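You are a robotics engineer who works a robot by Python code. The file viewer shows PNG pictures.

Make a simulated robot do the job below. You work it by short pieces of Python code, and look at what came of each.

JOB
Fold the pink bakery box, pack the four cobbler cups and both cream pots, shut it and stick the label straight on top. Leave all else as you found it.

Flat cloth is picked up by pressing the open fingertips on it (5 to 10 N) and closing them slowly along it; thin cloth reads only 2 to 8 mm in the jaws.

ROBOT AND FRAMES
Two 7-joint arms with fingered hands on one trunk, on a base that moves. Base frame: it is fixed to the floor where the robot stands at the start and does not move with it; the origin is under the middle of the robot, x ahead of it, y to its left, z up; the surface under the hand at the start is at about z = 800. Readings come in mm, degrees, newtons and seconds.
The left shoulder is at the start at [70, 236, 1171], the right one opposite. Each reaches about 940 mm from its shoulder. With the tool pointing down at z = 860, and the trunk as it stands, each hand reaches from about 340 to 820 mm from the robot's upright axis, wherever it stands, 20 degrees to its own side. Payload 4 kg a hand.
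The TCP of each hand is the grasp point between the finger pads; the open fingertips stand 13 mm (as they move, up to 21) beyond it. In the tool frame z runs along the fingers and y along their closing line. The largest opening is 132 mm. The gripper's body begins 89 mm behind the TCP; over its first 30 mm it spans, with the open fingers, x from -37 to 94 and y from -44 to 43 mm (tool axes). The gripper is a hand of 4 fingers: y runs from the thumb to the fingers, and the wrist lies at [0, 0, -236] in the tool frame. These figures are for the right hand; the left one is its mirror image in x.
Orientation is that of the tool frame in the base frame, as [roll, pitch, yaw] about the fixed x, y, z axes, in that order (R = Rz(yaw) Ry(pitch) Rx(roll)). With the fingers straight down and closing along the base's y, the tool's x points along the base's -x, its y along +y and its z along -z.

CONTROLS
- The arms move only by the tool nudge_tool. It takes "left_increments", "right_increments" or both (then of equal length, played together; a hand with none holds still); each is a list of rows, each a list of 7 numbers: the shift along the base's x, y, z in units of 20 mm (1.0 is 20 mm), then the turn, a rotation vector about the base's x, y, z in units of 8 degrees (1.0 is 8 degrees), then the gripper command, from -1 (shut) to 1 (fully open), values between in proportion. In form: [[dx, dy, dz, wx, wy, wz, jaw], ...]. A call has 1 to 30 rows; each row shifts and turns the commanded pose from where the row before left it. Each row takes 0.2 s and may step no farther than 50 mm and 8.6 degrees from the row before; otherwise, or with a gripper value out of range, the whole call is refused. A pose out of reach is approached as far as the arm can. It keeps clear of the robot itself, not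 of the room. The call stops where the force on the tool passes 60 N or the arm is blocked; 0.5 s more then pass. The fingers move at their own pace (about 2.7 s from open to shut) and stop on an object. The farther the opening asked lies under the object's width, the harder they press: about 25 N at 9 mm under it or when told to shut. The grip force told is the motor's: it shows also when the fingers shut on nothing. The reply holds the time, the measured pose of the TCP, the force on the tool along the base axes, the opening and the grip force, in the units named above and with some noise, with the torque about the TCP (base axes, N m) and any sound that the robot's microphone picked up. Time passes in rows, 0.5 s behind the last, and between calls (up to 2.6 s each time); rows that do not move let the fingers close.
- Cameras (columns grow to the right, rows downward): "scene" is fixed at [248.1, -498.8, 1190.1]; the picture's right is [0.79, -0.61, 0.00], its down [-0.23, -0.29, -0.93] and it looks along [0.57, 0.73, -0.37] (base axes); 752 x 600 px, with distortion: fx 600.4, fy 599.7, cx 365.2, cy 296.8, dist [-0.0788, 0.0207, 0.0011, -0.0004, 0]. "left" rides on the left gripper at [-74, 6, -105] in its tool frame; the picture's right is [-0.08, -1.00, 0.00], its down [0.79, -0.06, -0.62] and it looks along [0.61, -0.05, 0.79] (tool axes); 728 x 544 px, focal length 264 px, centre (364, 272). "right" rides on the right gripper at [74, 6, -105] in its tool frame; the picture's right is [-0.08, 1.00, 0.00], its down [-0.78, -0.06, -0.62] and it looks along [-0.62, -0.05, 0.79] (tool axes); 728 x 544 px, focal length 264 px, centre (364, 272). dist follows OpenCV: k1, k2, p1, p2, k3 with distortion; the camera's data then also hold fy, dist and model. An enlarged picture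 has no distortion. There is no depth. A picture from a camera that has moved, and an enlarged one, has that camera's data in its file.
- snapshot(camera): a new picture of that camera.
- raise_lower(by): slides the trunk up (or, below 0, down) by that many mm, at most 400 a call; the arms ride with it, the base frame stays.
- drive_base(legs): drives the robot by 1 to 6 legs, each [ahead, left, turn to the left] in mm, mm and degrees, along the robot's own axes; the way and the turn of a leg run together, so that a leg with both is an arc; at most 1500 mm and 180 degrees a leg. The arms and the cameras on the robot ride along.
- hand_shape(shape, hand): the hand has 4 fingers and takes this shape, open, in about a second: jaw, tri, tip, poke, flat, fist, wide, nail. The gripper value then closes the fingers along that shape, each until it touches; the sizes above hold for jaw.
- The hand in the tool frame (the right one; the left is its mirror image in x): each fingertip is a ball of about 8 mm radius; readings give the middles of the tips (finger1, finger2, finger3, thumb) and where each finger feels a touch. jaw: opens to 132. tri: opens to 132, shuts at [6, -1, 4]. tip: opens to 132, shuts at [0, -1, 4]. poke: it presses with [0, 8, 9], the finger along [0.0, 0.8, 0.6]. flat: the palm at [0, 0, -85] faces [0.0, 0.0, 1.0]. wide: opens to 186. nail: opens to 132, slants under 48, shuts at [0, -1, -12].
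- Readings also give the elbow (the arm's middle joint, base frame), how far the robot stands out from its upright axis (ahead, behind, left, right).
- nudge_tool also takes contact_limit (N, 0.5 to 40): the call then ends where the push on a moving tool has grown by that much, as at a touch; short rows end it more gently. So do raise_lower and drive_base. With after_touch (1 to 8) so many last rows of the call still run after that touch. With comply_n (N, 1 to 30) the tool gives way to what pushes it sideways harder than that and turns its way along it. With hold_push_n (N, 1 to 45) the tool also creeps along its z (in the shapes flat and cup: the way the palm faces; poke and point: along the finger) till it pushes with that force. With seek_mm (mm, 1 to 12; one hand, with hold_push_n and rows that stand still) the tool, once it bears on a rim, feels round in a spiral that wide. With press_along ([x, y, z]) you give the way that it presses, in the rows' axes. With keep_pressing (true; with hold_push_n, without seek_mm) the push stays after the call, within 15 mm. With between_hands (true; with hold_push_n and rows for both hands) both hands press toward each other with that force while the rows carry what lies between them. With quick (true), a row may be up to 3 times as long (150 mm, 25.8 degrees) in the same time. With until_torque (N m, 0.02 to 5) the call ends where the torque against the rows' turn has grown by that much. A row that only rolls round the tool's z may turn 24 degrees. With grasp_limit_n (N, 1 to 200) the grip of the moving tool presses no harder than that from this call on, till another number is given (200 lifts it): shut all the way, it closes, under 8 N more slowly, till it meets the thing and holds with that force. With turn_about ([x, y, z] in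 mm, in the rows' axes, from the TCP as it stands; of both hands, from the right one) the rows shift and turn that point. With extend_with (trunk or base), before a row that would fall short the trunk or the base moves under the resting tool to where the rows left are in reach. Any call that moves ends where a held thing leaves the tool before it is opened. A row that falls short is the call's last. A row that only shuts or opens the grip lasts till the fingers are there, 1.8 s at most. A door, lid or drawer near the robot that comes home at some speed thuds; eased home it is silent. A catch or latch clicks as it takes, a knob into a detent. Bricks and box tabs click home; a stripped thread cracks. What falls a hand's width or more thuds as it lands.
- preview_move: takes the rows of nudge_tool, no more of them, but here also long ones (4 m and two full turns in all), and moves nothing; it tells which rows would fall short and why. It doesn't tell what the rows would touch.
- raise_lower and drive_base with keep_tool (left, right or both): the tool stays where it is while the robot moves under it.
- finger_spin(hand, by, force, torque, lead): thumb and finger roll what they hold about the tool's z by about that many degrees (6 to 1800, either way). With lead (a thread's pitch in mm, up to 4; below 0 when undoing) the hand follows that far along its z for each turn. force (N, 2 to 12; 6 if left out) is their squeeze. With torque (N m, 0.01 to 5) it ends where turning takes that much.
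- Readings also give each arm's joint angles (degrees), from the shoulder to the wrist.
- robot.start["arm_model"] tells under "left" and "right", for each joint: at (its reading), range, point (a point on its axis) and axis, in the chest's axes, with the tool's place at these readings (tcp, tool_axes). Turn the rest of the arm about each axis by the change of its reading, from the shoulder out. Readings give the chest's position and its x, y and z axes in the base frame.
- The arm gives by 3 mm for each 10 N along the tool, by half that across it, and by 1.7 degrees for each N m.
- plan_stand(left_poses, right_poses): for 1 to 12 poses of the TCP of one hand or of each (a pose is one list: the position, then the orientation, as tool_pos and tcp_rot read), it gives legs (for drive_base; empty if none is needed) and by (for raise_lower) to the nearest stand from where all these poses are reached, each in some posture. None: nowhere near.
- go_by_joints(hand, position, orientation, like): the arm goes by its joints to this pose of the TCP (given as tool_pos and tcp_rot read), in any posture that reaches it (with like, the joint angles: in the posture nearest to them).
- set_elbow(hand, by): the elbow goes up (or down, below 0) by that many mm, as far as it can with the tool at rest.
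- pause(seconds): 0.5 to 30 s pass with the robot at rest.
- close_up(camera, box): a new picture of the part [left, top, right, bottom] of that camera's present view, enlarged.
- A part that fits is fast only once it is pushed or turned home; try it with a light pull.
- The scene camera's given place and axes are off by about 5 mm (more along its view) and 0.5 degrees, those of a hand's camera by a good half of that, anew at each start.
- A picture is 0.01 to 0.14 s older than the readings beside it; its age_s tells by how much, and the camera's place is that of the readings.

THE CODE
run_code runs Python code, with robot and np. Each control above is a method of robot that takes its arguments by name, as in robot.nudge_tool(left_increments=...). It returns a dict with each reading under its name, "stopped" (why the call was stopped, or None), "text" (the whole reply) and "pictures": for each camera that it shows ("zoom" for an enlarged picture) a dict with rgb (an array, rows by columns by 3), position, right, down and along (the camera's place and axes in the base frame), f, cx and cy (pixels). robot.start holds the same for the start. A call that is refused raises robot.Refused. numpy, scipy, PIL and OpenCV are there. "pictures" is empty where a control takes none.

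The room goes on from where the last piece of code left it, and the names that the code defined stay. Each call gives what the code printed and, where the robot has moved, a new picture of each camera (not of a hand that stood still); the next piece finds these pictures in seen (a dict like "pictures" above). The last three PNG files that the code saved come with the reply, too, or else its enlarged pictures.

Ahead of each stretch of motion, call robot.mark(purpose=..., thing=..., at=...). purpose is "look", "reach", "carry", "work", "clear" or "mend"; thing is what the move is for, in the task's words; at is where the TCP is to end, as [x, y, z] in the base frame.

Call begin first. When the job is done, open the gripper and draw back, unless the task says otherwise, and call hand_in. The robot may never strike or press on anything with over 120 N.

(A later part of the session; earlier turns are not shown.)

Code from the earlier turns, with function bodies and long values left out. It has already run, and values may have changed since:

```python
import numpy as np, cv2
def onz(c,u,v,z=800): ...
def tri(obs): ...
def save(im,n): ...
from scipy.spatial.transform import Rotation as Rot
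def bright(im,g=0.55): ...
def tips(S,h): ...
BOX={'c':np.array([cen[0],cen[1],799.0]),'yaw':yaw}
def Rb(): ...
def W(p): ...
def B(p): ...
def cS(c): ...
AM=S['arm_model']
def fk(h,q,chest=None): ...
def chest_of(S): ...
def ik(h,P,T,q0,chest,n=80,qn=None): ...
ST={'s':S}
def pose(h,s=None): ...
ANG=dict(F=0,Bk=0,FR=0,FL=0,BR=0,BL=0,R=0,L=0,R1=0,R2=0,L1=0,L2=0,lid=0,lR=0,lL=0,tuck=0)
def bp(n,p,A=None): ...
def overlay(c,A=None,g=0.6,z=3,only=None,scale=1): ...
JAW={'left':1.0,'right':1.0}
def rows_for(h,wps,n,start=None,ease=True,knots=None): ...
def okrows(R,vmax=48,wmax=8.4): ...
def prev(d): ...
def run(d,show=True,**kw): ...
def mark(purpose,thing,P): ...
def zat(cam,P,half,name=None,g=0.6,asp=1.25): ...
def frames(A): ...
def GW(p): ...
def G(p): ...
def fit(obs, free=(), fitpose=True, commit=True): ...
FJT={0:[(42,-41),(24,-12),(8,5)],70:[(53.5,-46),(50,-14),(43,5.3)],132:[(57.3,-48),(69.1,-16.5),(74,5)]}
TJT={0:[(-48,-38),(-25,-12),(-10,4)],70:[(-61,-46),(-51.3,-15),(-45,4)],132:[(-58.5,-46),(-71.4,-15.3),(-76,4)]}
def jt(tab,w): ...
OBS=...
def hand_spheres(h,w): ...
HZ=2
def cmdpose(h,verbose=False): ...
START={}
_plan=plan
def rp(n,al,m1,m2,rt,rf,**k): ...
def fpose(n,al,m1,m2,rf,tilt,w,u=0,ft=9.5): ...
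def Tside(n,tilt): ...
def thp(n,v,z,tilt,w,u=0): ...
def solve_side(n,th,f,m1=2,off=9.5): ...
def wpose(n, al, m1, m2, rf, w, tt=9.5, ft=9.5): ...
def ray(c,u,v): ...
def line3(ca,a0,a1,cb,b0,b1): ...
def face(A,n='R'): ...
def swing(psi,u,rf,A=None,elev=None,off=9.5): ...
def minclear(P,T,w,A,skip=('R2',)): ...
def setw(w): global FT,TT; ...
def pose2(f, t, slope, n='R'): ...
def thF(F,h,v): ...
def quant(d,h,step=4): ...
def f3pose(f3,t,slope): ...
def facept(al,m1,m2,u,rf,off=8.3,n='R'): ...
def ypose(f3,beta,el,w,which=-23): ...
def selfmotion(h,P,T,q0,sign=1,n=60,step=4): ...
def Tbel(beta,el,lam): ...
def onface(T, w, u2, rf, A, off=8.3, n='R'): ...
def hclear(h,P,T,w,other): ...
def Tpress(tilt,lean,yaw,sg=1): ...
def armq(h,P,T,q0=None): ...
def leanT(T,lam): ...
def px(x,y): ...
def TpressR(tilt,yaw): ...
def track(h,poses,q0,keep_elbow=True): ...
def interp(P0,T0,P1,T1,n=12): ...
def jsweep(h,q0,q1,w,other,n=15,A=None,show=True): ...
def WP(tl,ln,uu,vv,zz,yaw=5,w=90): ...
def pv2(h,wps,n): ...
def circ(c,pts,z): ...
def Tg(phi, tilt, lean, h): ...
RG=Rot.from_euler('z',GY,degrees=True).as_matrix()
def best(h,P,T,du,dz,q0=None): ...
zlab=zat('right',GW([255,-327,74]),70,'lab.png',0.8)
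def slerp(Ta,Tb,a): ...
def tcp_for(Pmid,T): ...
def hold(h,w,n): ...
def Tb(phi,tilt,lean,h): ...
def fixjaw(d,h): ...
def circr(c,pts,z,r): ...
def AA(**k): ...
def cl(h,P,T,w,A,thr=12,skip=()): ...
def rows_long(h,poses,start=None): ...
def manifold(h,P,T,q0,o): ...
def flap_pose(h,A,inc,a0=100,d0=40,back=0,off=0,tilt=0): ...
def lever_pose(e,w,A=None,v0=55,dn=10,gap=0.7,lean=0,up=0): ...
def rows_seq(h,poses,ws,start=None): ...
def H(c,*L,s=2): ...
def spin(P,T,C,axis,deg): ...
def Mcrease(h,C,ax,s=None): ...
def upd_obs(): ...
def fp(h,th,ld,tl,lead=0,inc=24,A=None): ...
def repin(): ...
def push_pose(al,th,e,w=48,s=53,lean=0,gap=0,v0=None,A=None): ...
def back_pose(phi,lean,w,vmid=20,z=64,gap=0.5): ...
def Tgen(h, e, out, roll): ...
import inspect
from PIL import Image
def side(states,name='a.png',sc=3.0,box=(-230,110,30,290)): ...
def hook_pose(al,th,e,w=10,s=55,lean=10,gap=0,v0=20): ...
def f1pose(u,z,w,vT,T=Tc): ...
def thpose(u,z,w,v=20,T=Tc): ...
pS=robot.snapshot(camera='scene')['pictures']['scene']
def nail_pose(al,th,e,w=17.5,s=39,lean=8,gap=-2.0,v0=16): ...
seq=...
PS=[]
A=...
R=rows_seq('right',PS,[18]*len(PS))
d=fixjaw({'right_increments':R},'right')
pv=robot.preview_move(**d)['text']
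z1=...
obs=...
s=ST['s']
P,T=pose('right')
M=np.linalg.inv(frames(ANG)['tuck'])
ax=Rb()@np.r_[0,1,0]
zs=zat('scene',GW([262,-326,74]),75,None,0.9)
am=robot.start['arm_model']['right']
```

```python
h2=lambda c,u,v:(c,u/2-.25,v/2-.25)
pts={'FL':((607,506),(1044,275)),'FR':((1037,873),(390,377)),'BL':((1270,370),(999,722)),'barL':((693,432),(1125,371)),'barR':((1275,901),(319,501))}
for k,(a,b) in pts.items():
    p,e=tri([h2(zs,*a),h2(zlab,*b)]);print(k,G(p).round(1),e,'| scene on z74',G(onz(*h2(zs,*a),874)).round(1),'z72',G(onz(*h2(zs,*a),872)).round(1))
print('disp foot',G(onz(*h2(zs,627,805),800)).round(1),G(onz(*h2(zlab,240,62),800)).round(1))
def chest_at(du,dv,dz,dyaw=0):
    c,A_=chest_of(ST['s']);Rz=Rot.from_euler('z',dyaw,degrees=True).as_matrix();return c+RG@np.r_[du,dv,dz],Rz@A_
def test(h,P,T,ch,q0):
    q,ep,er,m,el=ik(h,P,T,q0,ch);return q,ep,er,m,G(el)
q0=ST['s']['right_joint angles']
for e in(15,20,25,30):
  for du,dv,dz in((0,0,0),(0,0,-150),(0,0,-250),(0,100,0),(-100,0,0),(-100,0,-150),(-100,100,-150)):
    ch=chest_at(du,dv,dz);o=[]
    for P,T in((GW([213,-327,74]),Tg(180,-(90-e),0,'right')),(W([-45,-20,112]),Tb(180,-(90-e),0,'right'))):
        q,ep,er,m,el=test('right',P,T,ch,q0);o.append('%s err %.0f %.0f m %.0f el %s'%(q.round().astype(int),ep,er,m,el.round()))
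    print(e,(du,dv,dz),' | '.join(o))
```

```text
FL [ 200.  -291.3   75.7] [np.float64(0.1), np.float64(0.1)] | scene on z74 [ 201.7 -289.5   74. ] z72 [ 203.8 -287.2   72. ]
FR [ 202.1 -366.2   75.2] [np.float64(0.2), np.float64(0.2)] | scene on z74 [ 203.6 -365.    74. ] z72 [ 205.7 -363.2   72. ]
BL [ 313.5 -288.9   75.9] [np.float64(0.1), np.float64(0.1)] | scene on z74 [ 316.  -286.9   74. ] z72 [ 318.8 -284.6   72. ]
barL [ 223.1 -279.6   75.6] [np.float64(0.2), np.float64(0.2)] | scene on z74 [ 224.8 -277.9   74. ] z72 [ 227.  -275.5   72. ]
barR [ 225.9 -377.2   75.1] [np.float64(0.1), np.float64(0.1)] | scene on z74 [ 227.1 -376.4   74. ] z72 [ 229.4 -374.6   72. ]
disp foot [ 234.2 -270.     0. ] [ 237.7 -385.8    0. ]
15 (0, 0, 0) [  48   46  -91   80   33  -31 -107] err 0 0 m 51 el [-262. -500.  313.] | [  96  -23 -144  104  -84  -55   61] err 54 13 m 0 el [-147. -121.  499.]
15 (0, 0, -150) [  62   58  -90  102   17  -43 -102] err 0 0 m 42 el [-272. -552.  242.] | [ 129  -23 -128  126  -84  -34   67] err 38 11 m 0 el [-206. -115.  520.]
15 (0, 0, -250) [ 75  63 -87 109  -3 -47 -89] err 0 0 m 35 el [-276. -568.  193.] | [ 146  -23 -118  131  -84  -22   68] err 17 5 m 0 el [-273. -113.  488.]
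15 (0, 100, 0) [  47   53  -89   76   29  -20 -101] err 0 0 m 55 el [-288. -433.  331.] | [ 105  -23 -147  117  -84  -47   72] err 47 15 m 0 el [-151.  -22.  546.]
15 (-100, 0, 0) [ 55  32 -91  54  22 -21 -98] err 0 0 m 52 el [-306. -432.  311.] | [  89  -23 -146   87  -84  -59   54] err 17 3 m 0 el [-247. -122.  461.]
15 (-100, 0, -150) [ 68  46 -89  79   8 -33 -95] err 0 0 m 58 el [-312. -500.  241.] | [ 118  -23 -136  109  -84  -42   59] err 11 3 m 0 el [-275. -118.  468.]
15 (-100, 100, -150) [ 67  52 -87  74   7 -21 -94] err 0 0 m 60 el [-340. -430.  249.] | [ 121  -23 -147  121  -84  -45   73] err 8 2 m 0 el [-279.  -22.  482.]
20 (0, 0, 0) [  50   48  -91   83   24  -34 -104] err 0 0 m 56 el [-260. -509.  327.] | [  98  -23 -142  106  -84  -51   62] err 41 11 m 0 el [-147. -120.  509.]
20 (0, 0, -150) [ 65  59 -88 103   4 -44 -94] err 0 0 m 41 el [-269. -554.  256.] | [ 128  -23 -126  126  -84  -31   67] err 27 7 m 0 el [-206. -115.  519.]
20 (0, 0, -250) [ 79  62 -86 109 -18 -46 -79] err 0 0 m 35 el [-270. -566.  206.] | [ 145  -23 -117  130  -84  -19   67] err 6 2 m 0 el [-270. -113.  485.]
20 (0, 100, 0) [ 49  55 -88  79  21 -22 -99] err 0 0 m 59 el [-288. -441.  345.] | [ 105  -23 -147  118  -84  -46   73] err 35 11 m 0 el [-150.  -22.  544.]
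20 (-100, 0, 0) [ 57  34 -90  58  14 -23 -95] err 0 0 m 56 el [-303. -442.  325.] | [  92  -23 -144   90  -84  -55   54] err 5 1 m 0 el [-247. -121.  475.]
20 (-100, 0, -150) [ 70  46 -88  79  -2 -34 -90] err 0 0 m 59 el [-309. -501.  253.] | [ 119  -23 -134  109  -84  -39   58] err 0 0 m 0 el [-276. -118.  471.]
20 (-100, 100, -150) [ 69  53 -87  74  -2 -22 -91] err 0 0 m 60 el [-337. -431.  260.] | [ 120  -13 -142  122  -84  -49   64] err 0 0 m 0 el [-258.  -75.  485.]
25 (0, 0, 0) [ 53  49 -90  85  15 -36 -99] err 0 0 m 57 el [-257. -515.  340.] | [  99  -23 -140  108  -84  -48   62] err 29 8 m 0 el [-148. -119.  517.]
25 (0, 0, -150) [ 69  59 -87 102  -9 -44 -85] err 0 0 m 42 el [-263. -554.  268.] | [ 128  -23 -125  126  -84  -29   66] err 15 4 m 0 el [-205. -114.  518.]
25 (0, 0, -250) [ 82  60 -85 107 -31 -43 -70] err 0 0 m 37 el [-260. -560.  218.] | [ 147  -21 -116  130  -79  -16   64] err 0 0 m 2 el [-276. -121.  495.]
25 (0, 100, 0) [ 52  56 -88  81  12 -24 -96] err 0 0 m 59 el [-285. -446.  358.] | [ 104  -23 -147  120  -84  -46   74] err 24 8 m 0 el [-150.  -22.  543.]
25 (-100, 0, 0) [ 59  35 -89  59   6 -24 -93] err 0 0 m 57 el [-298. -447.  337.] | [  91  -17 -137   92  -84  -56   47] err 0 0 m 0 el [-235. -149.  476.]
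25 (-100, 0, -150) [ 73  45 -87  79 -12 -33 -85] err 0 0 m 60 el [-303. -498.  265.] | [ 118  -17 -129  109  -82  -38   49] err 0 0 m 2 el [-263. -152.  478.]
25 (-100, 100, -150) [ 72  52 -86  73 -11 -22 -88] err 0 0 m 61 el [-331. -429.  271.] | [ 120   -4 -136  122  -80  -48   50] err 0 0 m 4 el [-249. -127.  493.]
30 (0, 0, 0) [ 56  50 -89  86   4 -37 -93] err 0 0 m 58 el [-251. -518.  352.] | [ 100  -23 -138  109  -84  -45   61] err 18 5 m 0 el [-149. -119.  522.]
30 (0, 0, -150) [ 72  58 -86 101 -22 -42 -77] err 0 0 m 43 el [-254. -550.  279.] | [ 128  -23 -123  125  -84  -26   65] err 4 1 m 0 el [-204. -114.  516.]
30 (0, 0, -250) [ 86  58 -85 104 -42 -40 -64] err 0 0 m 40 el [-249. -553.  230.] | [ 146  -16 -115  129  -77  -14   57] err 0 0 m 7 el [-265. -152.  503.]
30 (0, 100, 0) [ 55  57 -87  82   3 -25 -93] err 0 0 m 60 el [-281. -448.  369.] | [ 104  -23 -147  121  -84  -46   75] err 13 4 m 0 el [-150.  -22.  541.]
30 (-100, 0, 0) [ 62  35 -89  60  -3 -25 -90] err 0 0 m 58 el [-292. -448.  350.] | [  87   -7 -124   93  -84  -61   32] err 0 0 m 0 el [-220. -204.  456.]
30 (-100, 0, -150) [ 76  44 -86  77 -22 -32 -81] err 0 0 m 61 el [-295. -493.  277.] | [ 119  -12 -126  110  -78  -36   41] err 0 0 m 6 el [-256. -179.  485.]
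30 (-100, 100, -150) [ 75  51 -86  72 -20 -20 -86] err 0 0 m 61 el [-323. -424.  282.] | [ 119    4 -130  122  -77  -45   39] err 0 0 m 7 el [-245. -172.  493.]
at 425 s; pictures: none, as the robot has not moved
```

```python
rng=np.random.default_rng(0);rg=np.array(AM['right']['range'])
def path_ik(h,poses,q0,ch,step=25):
    q=np.array(q0,float);worst=0;mm=99;p,t,_,_=fk(h,q,ch)
    for P,T in poses:
        n=int(max(np.linalg.norm(P-p)/step,np.degrees(np.linalg.norm(Rot.from_matrix(T@t.T).as_rotvec()))/5,1))+1
        rv=Rot.from_matrix(T@t.T).as_rotvec()
        for a in np.arange(1,n+1)/n:
            q,ep,er,m,el=ik(h,p+(P-p)*a,Rot.from_rotvec(rv*a).as_matrix()@t,q,ch,n=14);worst=max(worst,ep+3*er);mm=min(mm,m)
        p,t=P,T
    return q,worst,m,G(el)
qp=[50,48,-91,83,24,-34,-104]
for e in(20,28):
  for du,dv,dz in((0,0,0),(0,0,-150),(0,100,0),(0,200,0),(-60,100,0),(-60,200,0),(-100,0,0),(-100,100,0),(-100,100,-150),(-100,200,-100)):
    ch=chest_at(du,dv,dz)
    q1,ep,er,m1,el=test('right',GW([211,-328,75]),Tg(181.4,-(90-e),0,'right'),ch,qp)
    q2,wst,m,el=path_ik('right',[(GW([190,-328,150]),Tg(181.4,-(90-e),0,'right')),(W([-45,-20,160]),Tb(180,-(90-e),0,'right')),(W([-45,-20,112]),Tb(180,-(90-e),0,'right'))],q1,ch)
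    print(e,(du,dv,dz),'pick err %.0f m %.0f'%(ep,m1),q1.round().astype(int),'| place',q2.round().astype(int),'worst %.0f m %.0f'%(wst,m),el.round())
```

```text
20 (0, 0, 0) pick err 0 m 60 [  46   48  -83   84   23  -31 -107] | place [  18   12  -86  100   84  -36 -172] worst 80 m 0 [-349. -314.  163.]
20 (0, 0, -150) pick err 0 m 41 [ 56  59 -76 103   2 -42 -99] | place [  78   16 -110  128    9 -115  -77] worst 30 m 0 [-127. -342.  261.]
20 (0, 100, 0) pick err 0 m 65 [  44   55  -80   79   19  -19 -103] | place [  18   28  -85  114   84  -38 -172] worst 57 m 0 [-359. -311.  186.]
20 (0, 200, 0) pick err 0 m 67 [ 44  59 -78  69  16  -6 -99] | place [  15   41  -82  124   84  -40 -172] worst 21 m 0 [-380. -280.  221.]
20 (-60, 100, 0) pick err 0 m 62 [  50   47  -81   64   14  -14 -101] | place [  26   25  -85  108   84  -48 -172] worst 32 m 0 [-371. -290.  197.]
20 (-60, 200, 0) pick err 0 m 50 [ 50  49 -80  52  12   0 -97] | place [  20   40  -77  117   73  -46 -163] worst 0 m 9 [-414. -277.  227.]
20 (-100, 0, 0) pick err 0 m 56 [  54   35  -83   58   13  -21 -101] | place [  75    8 -131   98   36  -93  -84] worst 0 m 16 [-229. -298.  381.]
20 (-100, 100, 0) pick err 0 m 49 [ 53  40 -81  51  11  -9 -99] | place [  30   23  -84  103   80  -52 -168] worst 12 m 4 [-389. -282.  207.]
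20 (-100, 100, -150) pick err 0 m 70 [ 63  53 -76  74  -5 -20 -97] | place [ 64  37 -84 125 -31 -94 -62] worst 0 m 19 [-289. -356.  215.]
20 (-100, 200, -100) pick err 0 m 55 [ 60  52 -78  57   0  -3 -98] | place [ 105   36 -146  128   10  -83  -55] worst 0 m 1 [-271. -265.  442.]
28 (0, 0, 0) pick err 0 m 57 [  49   50  -80   87    7  -35 -101] | place [  69   13 -120  114    8 -104  -67] worst 0 m 11 [-143. -327.  353.]
28 (0, 0, -150) pick err 0 m 42 [ 59  58 -71 102 -19 -43 -88] | place [ 128  -23 -124  125  -84  -27   66] worst 15 m 0 [-205. -114.  517.]
28 (0, 100, 0) pick err 0 m 63 [ 48  57 -78  81   4 -22 -99] | place [  24   30  -87  119   84  -52 -172] worst 60 m 0 [-331. -323.  203.]
28 (0, 200, 0) pick err 0 m 69 [ 48  61 -77  71   3  -8 -97] | place [  21   43  -84  127   84  -53 -172] worst 23 m 0 [-358. -290.  236.]
28 (-60, 100, 0) pick err 0 m 64 [ 53  48 -79  66   0 -17 -98] | place [  80   25 -134  117   32  -90  -80] worst 0 m 13 [-202. -298.  415.]
28 (-60, 200, 0) pick err 0 m 52 [ 54  51 -79  54  -1  -2 -97] | place [  34   44  -89  120   73  -61 -156] worst 0 m 11 [-368. -293.  266.]
28 (-100, 0, 0) pick err 0 m 58 [ 57  36 -81  60   0 -23 -98] | place [  66   17 -109  102    9  -89  -78] worst 0 m 26 [-252. -346.  343.]
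28 (-100, 100, 0) pick err 0 m 52 [ 57  41 -80  54  -2 -11 -98] | place [  73   29 -123  111   30  -84  -88] worst 0 m 24 [-261. -320.  384.]
28 (-100, 100, -150) pick err 0 m 65 [ 67  52 -74  72 -19 -21 -94] | place [ 119    1 -132  122  -78  -47   43] worst 0 m 6 [-246. -156.  493.]
28 (-100, 200, -100) pick err 0 m 54 [ 65  52 -77  56 -13  -4 -97] | place [ 73  51 -92 127 -47 -77 -40] worst 0 m 17 [-326. -323.  318.]
at 425 s; pictures: none, as the robot has not moved
```

```python
p0,T0=cmdpose('right')
def seqprev(L,w=20):
    R=rows_seq('right',L,[w]*len(L));t=robot.preview_move(right_increments=R)['text'];return t
for e in(22,28,33):
    Tp=Tg(181.4,-(90-e),0,'right');Tq=Tb(180,-(90-e),0,'right')
    L=[(p0+Rb()@np.r_[-20,-20,5],T0),(W([-125,-170,105]),Tb(180,-45,12,'right')),(GW([20,-310,100]),Tg(181.4,-52,6,'right')),(GW([160,-328,80]),Tp),(GW([211,-328,75]),Tp),(GW([190,-328,150]),Tp),(W([-45,-20,160]),Tq),(W([-45,-20,110]),Tq),(W([-90,-20,110]),Tq)]
    print(e,seqprev(L)[:900])
```

```text
22 right hand would fall short: row 2, 3, 4, 5, 6 (row 2: joint 2, 3, 5 at its end (1 is at the shoulder); short by 53.0 mm and 1.0 degrees; another posture of the arm reaches the last pose; with extend_with the robot looks for a place from which the rows are in reach)
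right fingertips at the last pose, as now bent (base frame): [[521.0, 46.0, 893.0], [531.0, 67.0, 893.0], [542.0, 87.0, 892.0], [542.0, 61.0, 926.0]]
28 right hand would fall short: row 2, 3, 4, 5 (row 2: joint 2, 3, 5 at its end (1 is at the shoulder); short by 53.0 mm and 1.0 degrees; another posture of the arm reaches the last pose; with extend_with the robot looks for a place from which the rows are in reach)
right fingertips at the last pose, as now bent (base frame): [[519.0, 47.0, 894.0], [529.0, 67.0, 893.0], [540.0, 88.0, 893.0], [543.0, 60.0, 925.0]]
33 right hand would fall short: row 2, 3, 4, 5 (row 2: joint 2, 3, 5 at its end (1 is at the shoulder); short by 53.0 mm and 1.0 degrees; another posture of the arm reaches the last pose; with extend_with the robot looks for a place from which the rows are in reach)
right fingertips at the last pose, as now bent (base frame): [[518.0, 47.0, 894.0], [528.0, 68.0, 893.0], [539.0, 88.0, 893.0], [545.0, 59.0, 924.0]]
at 425 s; pictures: scene
```

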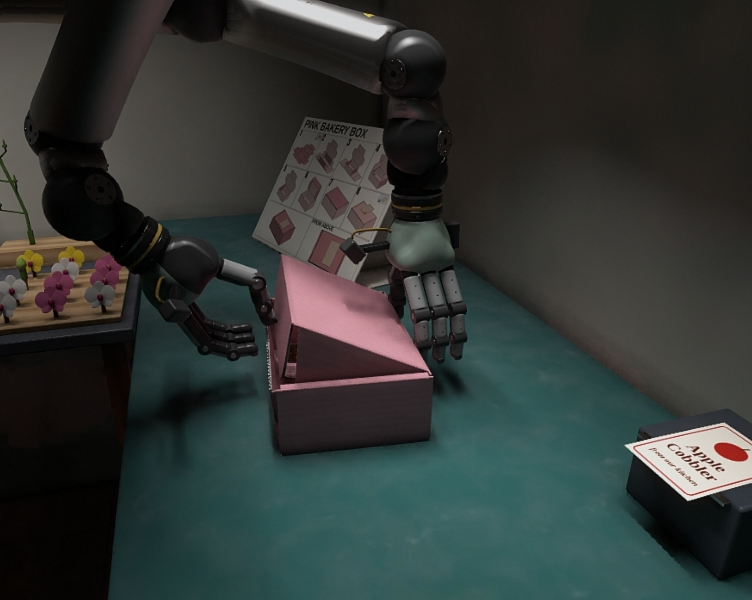

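```python
def Tt(e,lean,phi=181.4): return Tg(phi,-(90-e),lean,'right')
def tryp(mid,e=26):
    Tp=Tt(e,0);Tq=Tb(180,-(90-e),0,'right')
    L=mid+[(GW([165,-328,80]),Tp),(GW([211,-328,75]),Tp),(GW([190,-328,150]),Tp),(W([-45,-20,160]),Tq),(W([-45,-20,110]),Tq),(W([-90,-20,110]),Tq)]
    t=seqprev(L);return t.split('\n')[0][:260]
a=(p0+Rb()@np.r_[-15,-8,15],Tb(180,-40,12,'right'))
C={'A':[a,(W([-110,-110,170]),Tt(70,15)),(GW([20,-260,160]),Tt(65,20)),(GW([110,-320,120]),Tt(45,12))],
   'B':[a,(W([-110,-90,150]),Tt(58,25)),(GW([-20,-230,150]),Tt(50,30)),(GW([100,-310,110]),Tt(35,20))],
   'C':[a,(W([-100,-90,150]),Tt(65,10)),(GW([20,-230,150]),Tt(65,5)),(GW([140,-310,110]),Tt(50,0))],
   'D':[a,(W([-110,-100,130]),Tt(55,22)),(GW([0,-250,120]),Tt(45,22)),(GW([110,-320,95]),Tt(33,10))]}
for k,m in C.items(): print(k,tryp(m))
```

```text
A every row is in reach
B every row is in reach
C every row is in reach
D every row is in reach
at 425 s; pictures: scene
```

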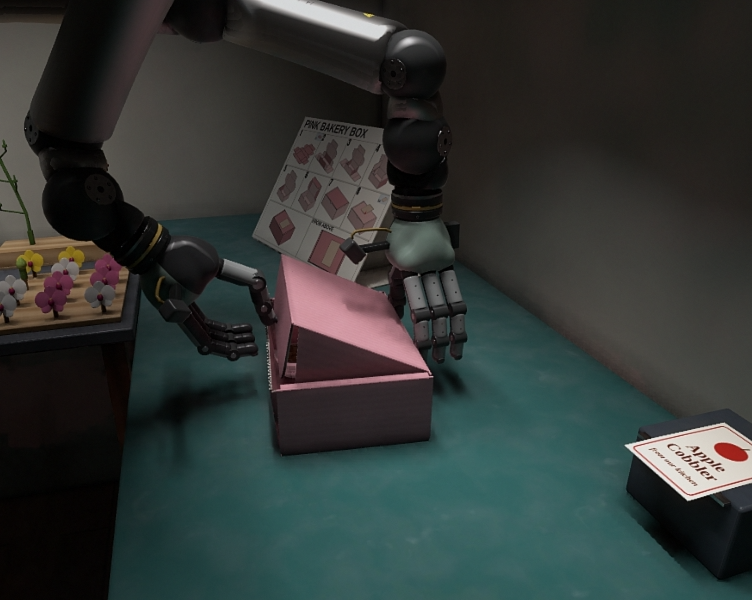

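```python
for e in(18,20,22,24): print(e,tryp(C['D'],e))
pL,TL=cmdpose('left')
def lidpress(al,a=125,gap=0,w=110,T=TL,v=0):
    A=AA(lid=180-ANG['Bk']-al);m=(T@np.r_[0,jt(TJT,w)[2]]+T@np.r_[-23,jt(FJT,w)[2]])/2
    return W(bp('lid',(157+a,v,-9.5-gap),A))-m,T
LL=[(pL+Rb()@np.r_[5,0,10],TL),(W([110,16,100]),TL),(W([96,13,130]),TL),(W([68,9,153]),TL),(W([35,5,165]),TL),(W([5,2,166]),TL),lidpress(25.5,gap=12),lidpress(25.5,gap=3),lidpress(23.5),lidpress(20.5),lidpress(17),lidpress(13.5),lidpress(10.5)]
ALs=[25.5]*8+[23.5,20.5,17,13.5,10.5]
for (P,T),al in zip(LL,ALs):
    A=AA(lid=180-ANG['Bk']-al);print(B(P).round(0),cl('left',P,T,110,A,thr=10),hclear('left',P,T,110,('right',*pose('right'),18)))
RL=rows_seq('left',LL,[110]*len(LL));prev({'left_increments':RL})
```

```text
18 right hand would fall short: row 8, 9, 10 (row 8: joint 5, 7 at its end (1 is at the shoulder); short by 151.0 mm and 2.0 degrees; another posture of the arm reaches the last pose; with extend_with the robot looks for a place from which the rows are in reach)
20 right hand would fall short: row 8, 9, 10 (row 8: joint 5, 7 at its end (1 is at the shoulder); short by 153.0 mm and 2.0 degrees; another posture of the arm reaches the last pose; with extend_with the robot looks for a place from which the rows are in reach)
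22 every row is in reach
24 every row is in reach
[105.  17.  75.] {'Bk': (2.3, 'f1dist'), 'lid': (3.3, 'f1dist')} (np.float64(87.6), 'cam', 'thprox')
[110.  16. 100.] {} (np.float64(101.7), 'cam', 'thprox')
[ 96.  13. 130.] {} (np.float64(107.5), 'cam', 'thprox')
[ 68.   9. 153.] {} (np.float64(107.2), 'cam', 'thprox')
[ 35.   5. 165.] {} (np.float64(103.3), 'cam', 'palm')
[  5.   2. 166.] {} (np.float64(78.9), 'thtip', 'thprox')
[-11.   1. 159.] {} (np.float64(64.3), 'thdist', 'thprox')
[-15.   1. 151.] {'lid': (2.8, 'f1tip')} (np.float64(58.9), 'cam', 'palm')
[-19.   1. 144.] {'lid': (-0.2, 'f1tip')} (np.float64(51.6), 'cam', 'palm')
[-22.   1. 139.] {'lid': (-0.2, 'f1tip')} (np.float64(45.1), 'cam', 'palm')
[-25.   1. 132.] {'lid': (-0.2, 'f1tip')} (np.float64(37.6), 'cam', 'palm')
[-28.   1. 124.] {'lid': (-0.2, 'f1tip')} (np.float64(30.4), 'cam', 'palm')
[-30.   1. 118.] {'lid': (-0.2, 'f1tip')} (np.float64(24.4), 'cam', 'palm')
13 rows: every row is in reach
left fingertips at the last pose, as now bent (base frame): [[555.0, 3.0, 912.0], [577.0, -3.0, 913.0], [599.0, -11.0, 914.0], [616.0, 117.0, 915.0]]
at 425 s; pictures: scene
```

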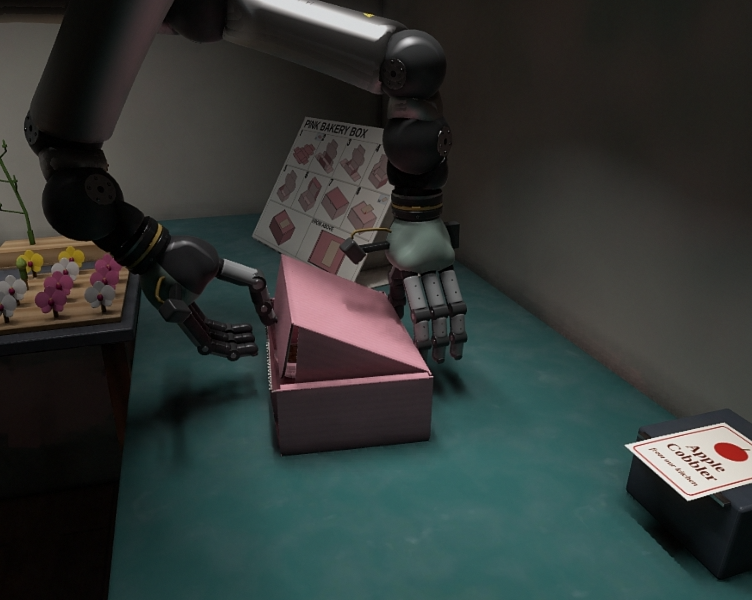

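```python
EL=24
Tp=Tt(EL,0)
wR=[(p0+Rb()@np.r_[-16,-10,4],Tb(180,-42.5,12,'right'),18),(W([-120,-95,118]),Tt(53,22),26),(GW([-10,-245,118]),Tt(45,22),26),(GW([95,-318,92]),Tt(32,10),26),(GW([160,-328.7,76]),Tp,26)]
kn=[1.8,3.4,5,3.8,2.8]
START['right']=cmdpose('right')
n=16
while True:
    RR_,ps=rows_for('right',wR,n,knots=kn)
    if okrows(RR_,45,8.3):break
    n+=1
dR=quant({'right_increments':RR_},'right');print(n)
hR=[[0,0,0,0,0,0,JAW['right']]]*10
RLf=fixjaw({'left_increments':RL},'left')['left_increments']
N=10+n
d={'left_increments':RLf+[[0,0,0,0,0,0,JAW['left']]]*(N-len(RLf)),'right_increments':hR+dR['right_increments']}
for i in range(10,N):
    j=min(i,len(LL)-1);P,T=ps[i-10];A=AA(lid=180-ANG['Bk']-ALs[j],tuck=97)
    print(i,G(P).round(0),hclear('right',P,T,22,('left',*LL[j],110)),cl('right',P,T,22,A,thr=15))
prev(d)
```

```text
18
10 [-89.  16.  86.] (np.float64(39.6), 'palm', 'cam') {'F': (10.7, 'thtip'), 'lid': (10.1, 'thdist'), 'tuck': (2.8, 'thtip')}
11 [-98.  12.  88.] (np.float64(36.0), 'palm', 'cam') {'F': (13.7, 'thtip'), 'tuck': (11.3, 'thtip')}
12 [-104.    1.   92.] (np.float64(29.5), 'palm', 'cam') {}
13 [-109.  -27.  103.] (np.float64(28.7), 'palm', 'cam') {}
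14 [-114.  -64.  114.] (np.float64(36.5), 'thmid', 'f1prox') {}
15 [-118.  -98.  118.] (np.float64(48.7), 'thtip', 'f1mid') {}
16 [-110. -130.  118.] (np.float64(60.5), 'thtip', 'f1mid') {}
17 [ -89. -163.  118.] (np.float64(78.1), 'thtip', 'f1mid') {}
18 [ -61. -196.  118.] (np.float64(92.8), 'f3tip', 'f1tip') {}
19 [ -31. -225.  118.] (np.float64(114.9), 'f3tip', 'f1tip') {}
20 [  -4. -251.  118.] (np.float64(140.5), 'f3tip', 'f1tip') {}
21 [  24. -276.  113.] (np.float64(167.7), 'f3tip', 'f2tip') {}
22 [  54. -298.  104.] (np.float64(189.9), 'block', 'f1mid') {}
23 [  82. -314.   95.] (np.float64(197.1), 'block', 'f1mid') {}
24 [ 109. -321.   89.] (np.float64(197.1), 'block', 'f2mid') {}
25 [ 133. -325.   83.] (np.float64(195.4), 'block', 'f3mid') {}
26 [ 151. -328.   78.] (np.float64(193.1), 'block', 'f3mid') {}
27 [ 160. -329.   76.] (np.float64(191.7), 'block', 'f3mid') {}
28 rows: every row is in reach
left fingertips at the last pose, as now bent (base frame): [[555.0, 3.0, 912.0], [577.0, -3.0, 913.0], [599.0, -11.0, 914.0], [616.0, 117.0, 915.0]]
right fingertips at the last pose, as now bent (base frame): [[629.0, -330.0, 860.0], [637.0, -308.0, 859.0], [646.0, -287.0, 859.0], [650.0, -313.0, 892.0]]
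at 425 s; pictures: scene
```

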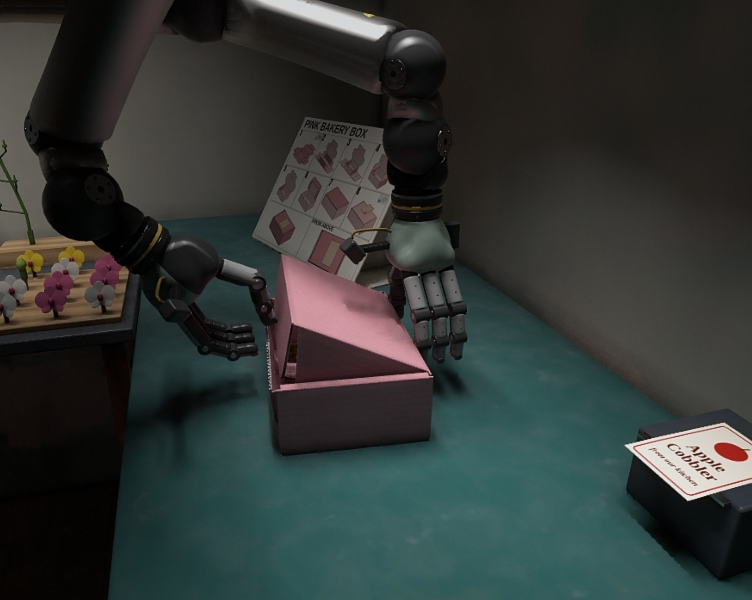

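```python
Pr1,Tr1=p0+Rb()@np.r_[-18,-8,4],Tb(180,-42.5,12,'right')
bk=[(p0+(Pr1-p0)*a,slerp(T0,Tr1,a)) for a in(0.3,0.7,1.0)]
d={'left_increments':RLf,'right_increments':hR+fixjaw({'right_increments':rows_seq('right',bk,[18]*3)},'right')['right_increments']}
prev(d)
mark('work','lid of the box',LL[-1][0])
r=run(d)
A=AA(lid=180-ANG['Bk']-10.5,tuck=94)
z1=zat('scene',W([0,-60,70]),115,None,0.6)
Image.fromarray(overlay(z1,A,scale=2,only=('lid','F'),z=0)).save('a.png')
```

```text
13 rows: every row is in reach
left fingertips at the last pose, as now bent (base frame): [[555.0, 3.0, 912.0], [577.0, -3.0, 913.0], [599.0, -11.0, 914.0], [616.0, 117.0, 915.0]]
right fingertips at the last pose, as now bent (base frame): [[509.0, 87.0, 872.0], [516.0, 109.0, 875.0], [524.0, 131.0, 878.0], [539.0, 97.0, 900.0]]
t 428.4 stopped: None
left B [-30.6   0.4 120.1] z [0.03, 0.0, -1.0] y [0.17, -0.99, 0.0] F [ 0.8 -0.6  2.7] w 110.0 g 0.0 q [99, 12, -113, 95, -68, 5, 87]
right B [-114.8   11.2   89.3] z [0.66, 0.21, -0.72] y [-0.73, 0.0, -0.68] F [-0.1 -0.9  0.1] w 16.6 g 0.0 q [98, -18, -130, 119, -79, -49, 57]
    left_touch: [[-27.9, 68.1, 13.0], -, -, -]
at 428 s; pictures: scene, right, left, a.png
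```

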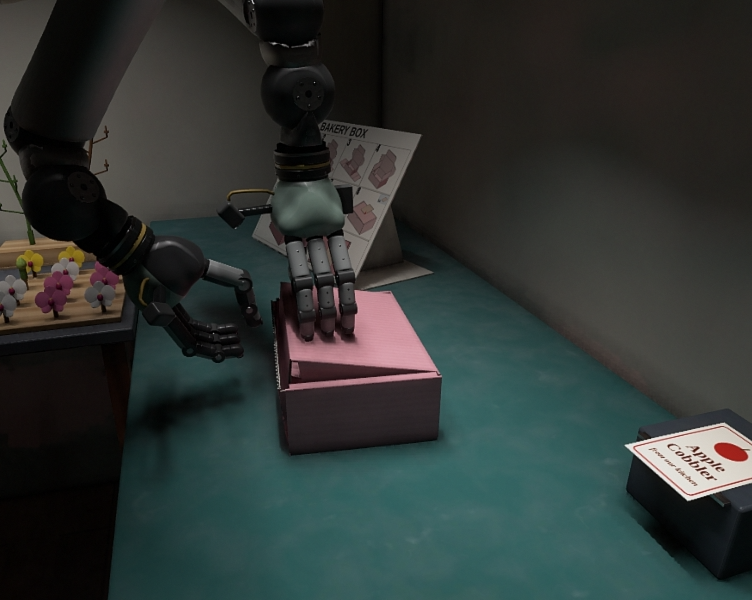

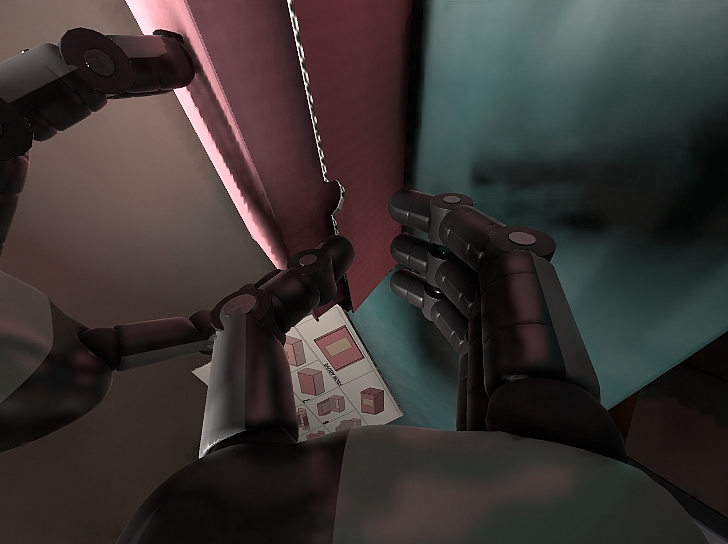

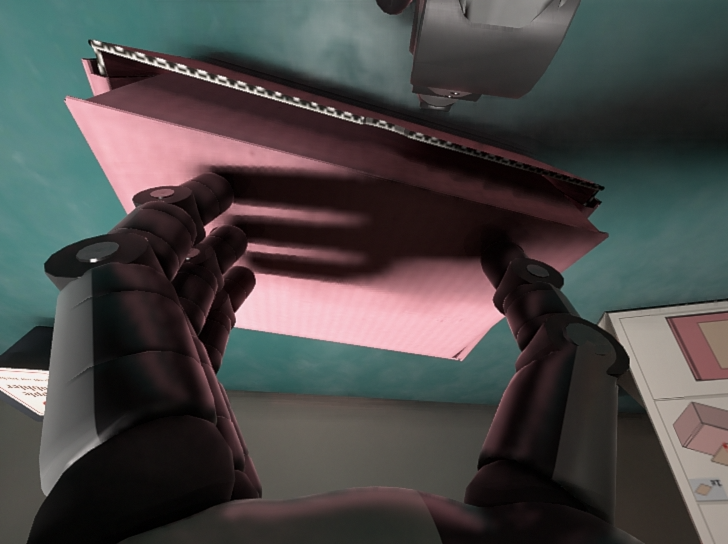

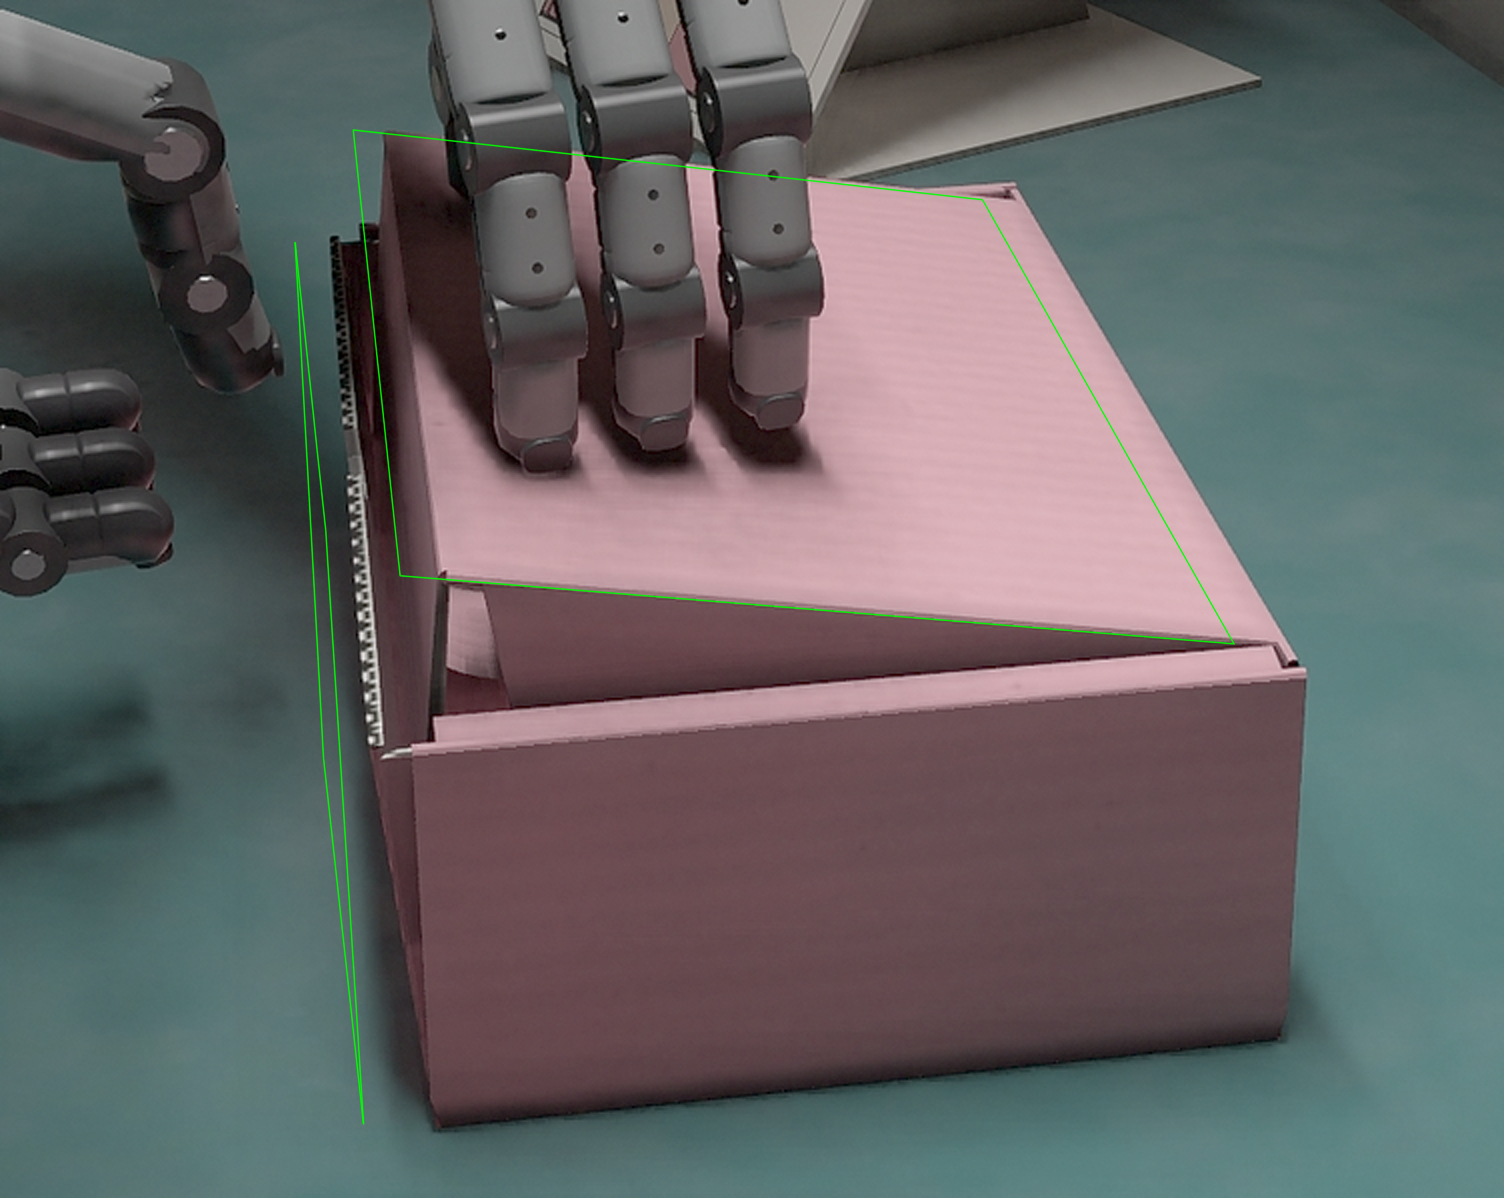

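```python
obs=H(z1,('lid',(309.5,-112.4,0),446,575),('lid',(157.2,-112.4,0),1280,643),('lid',(309.5,112.4,0),388,133),
      ('R',(-80,-124,0),436,1128),('R',(80,-124,0),1284,1038),('R',(-80,-200,0),385,758),('R',(80,-200,0),1306,678),('lid',(157.2,112.4,0),1012,192),('F',(-156.7,-119.9,0),370,750),('F',(-156.7,119.9,0),331,237))
b0=dict(BOX);fit(obs,('lid','F'),commit=True);print((BOX['c']-b0['c'])@Rb())
ANG['tuck']=94
pL,TL=cmdpose('left');print(B(pL),B(tips(ST['s'],'left')).round(1))
ax=Rb()@np.r_[0,1,0];C_=W(bp('lid',(157,0,HZ)))
LL=[spin(pL,TL,C_,ax,-a)[0] for a in (2.5,5,7.5,9.5,11,12.2,13.2,14.2)]
LL=[(W([B(P)[0],B(pL)[1],B(P)[2]]),TL) for P in LL]
m0=B(pL);LL=[]
for dz in (5,11,17,22,26,29,31.5,34):
    LL.append((pL+Rb()@np.r_[-min(2.5,dz*0.13),0,-dz],TL))
print([B(P).round(0) for P,T in LL])
d=fixjaw({'left_increments':rows_seq('left',LL,[110]*8)},'left');prev(d)
mark('work','lid of the box',LL[-3][0])
r=run(d,contact_limit=8)
print(r['text'][:700])
z1=zat('scene',W([0,-60,60]),115,None,0.6)
Image.fromarray(overlay(z1,AA(lid=90),scale=2,only=('lid','F'),z=0)).save('a.png')
```

```text
centre(table frame) [ 18.8 -12. ] yaw -27.4 {'lid': 79.8, 'F': 87.9} res [0.7 0.5 0.3 2.3 1.2 2.9 1.4 1.7 1.  0.9]
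[ 8.5 -0.4  0. ]
[-37.6   1.5 118.4] [[-50.6 -65.6 114.6]
 [-28.7 -60.1 115.6]
 [ -5.4 -57.7 116.3]
 [-49.9  64.8 116.7]]
[array([-38.,   2., 113.]), array([-39.,   2., 107.]), array([-40.,   2., 101.]), array([-40.,   2.,  96.]), array([-40.,   2.,  92.]), array([-40.,   2.,  89.]), array([-40.,   2.,  87.]), array([-40.,   2.,  84.])]
8 rows: every row is in reach
left fingertips at the last pose, as now bent (base frame): [[552.0, 3.0, 878.0], [575.0, -2.0, 879.0], [596.0, -10.0, 880.0], [614.0, 119.0, 882.0]]
t 429.5 stopped: stopped in row 3 (left hand): the force on the tool changed by as much as was asked; the commanded pose now lies on the row's line, as far along as the tool got
left B [-39.8   0.8 111.5] z [0.03, -0.0, -1.0] y [0.16, -0.99, 0.01] F [-0.4  0.   4.1] w 110.4 g 0.1 q [99, 12, -113, 95, -68, 5, 86]
right B [-123.3   11.6   89.2] z [0.66, 0.2, -0.72] y [-0.74, -0.0, -0.68] F [0.5 0.4 0.2] w 16.6 g 0.1 q [98, -18, -129, 119, -79, -48, 57]
    left_touch: [[-27.8, 68.1, 13.3], -, -, -]
clock: 429.5
left_tool_pos: [593.7, 56.2, 911.5]
left_tcp_rot: [179.6, -1.8, -18.0]
left_wrist_force: [-0.3, 0.2, 4.1]
left_torque: [-0.17, 0.22, -0.07]
left_gripper_width: 110.4
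left_gripper_force: 0.1
left_shape: jaw
left_fingertips: [[-22.8, 63.0, 5.5], [0.0, 61.9, 4.6], [23.4, 63.4, 4.7], [0.2, -64.9, 4.7]]
left_touch: [[-27.8, 68.1, 13.3], -, -, -]
left_joint angles: [98.6, 12.4, -113.0, 95.1, -67.9, 4.6, 86.3]
left_elbow: [597.3, 324.3, 1329.0]
right_tool_pos: [524.6, 104.3, 889.2]
right_tcp_rot: [-136.8, 8.5, -109.4]
right_wrist_force: [0.6, 0.1, 0.2]
right_torque: [-0.01, 0.0, 0.01]
right_gripper_width: 16.6
right_gripper_force: 0.1
right_shape: jaw
right_fingertips: [[22.8, 16.0, 5.
at 430 s; pictures: scene, left, a.png
```

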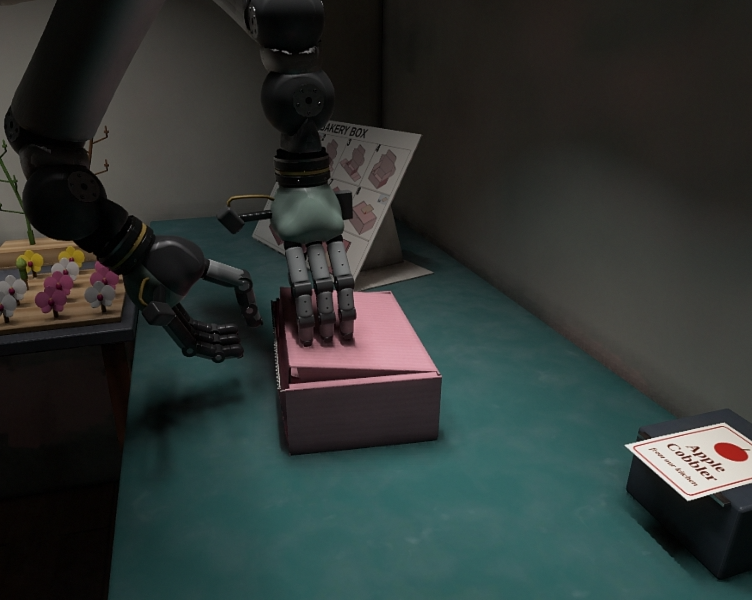

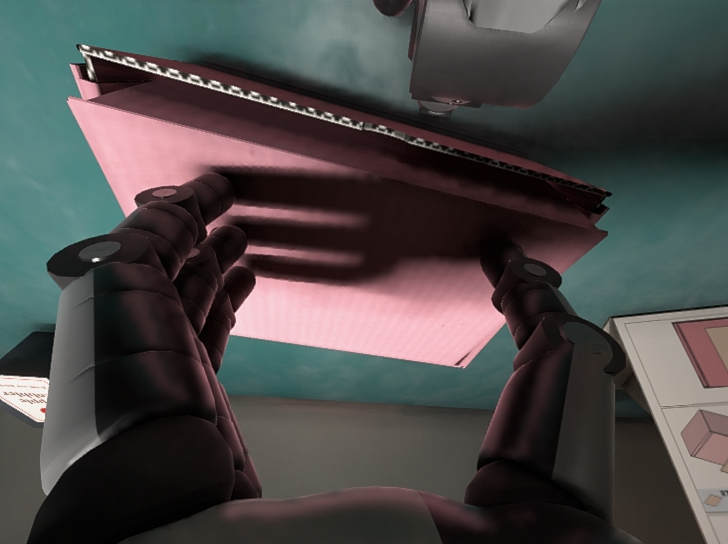

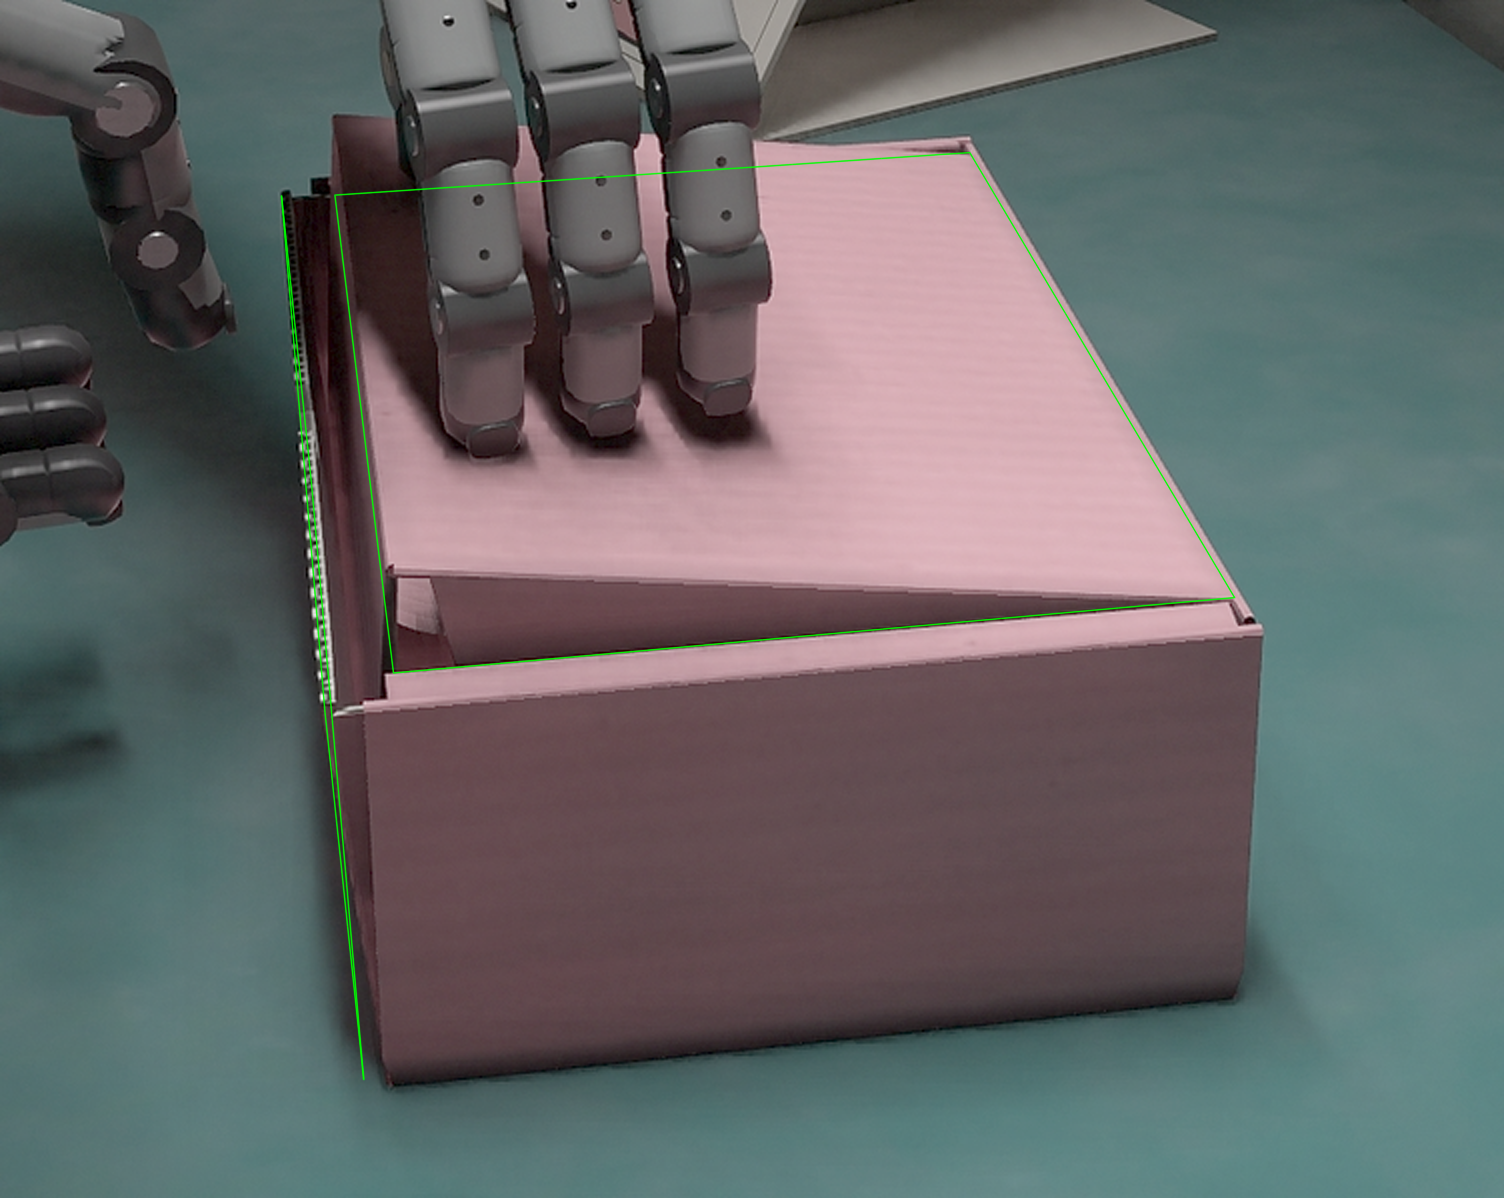

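```python
za=zat('left',W([-78,-65,55]),50,'z1.png',0.35)
zb=zat('left',W([-78,65,55]),50,'z2.png',0.35)
zc=zat('scene',W([-76,-60,70]),40,'z3.png',0.4)
print(B(za['position']))
# cup rim as seen earlier in the scene picture, when the box stood at G(4.5,-10.4), yaw -27.1
c=cS(pS);Rz=Rot.from_euler('z',-27.1,degrees=True).as_matrix();c0=GW([4.5,-10.4,0])
for z in(24,27.3,30): print(z,[((onz(c,u,v,800+z)-c0)@Rz).round(1) for u,v in((271.5,356.5),(314,356))])
```

```text
[-110.2  -16.9  211.1]
24 [array([-73.8,  62.4,  24. ]), array([-19.5,  53.7,  24. ])]
27.3 [array([-73.9,  55.9,  27.3]), array([-20. ,  47.4,  27.3])]
30 [array([-73.9,  50.6,  30. ]), array([-20.5,  42.1,  30. ])]
at 430 s; pictures: z1.png, z2.png, z3.png
```

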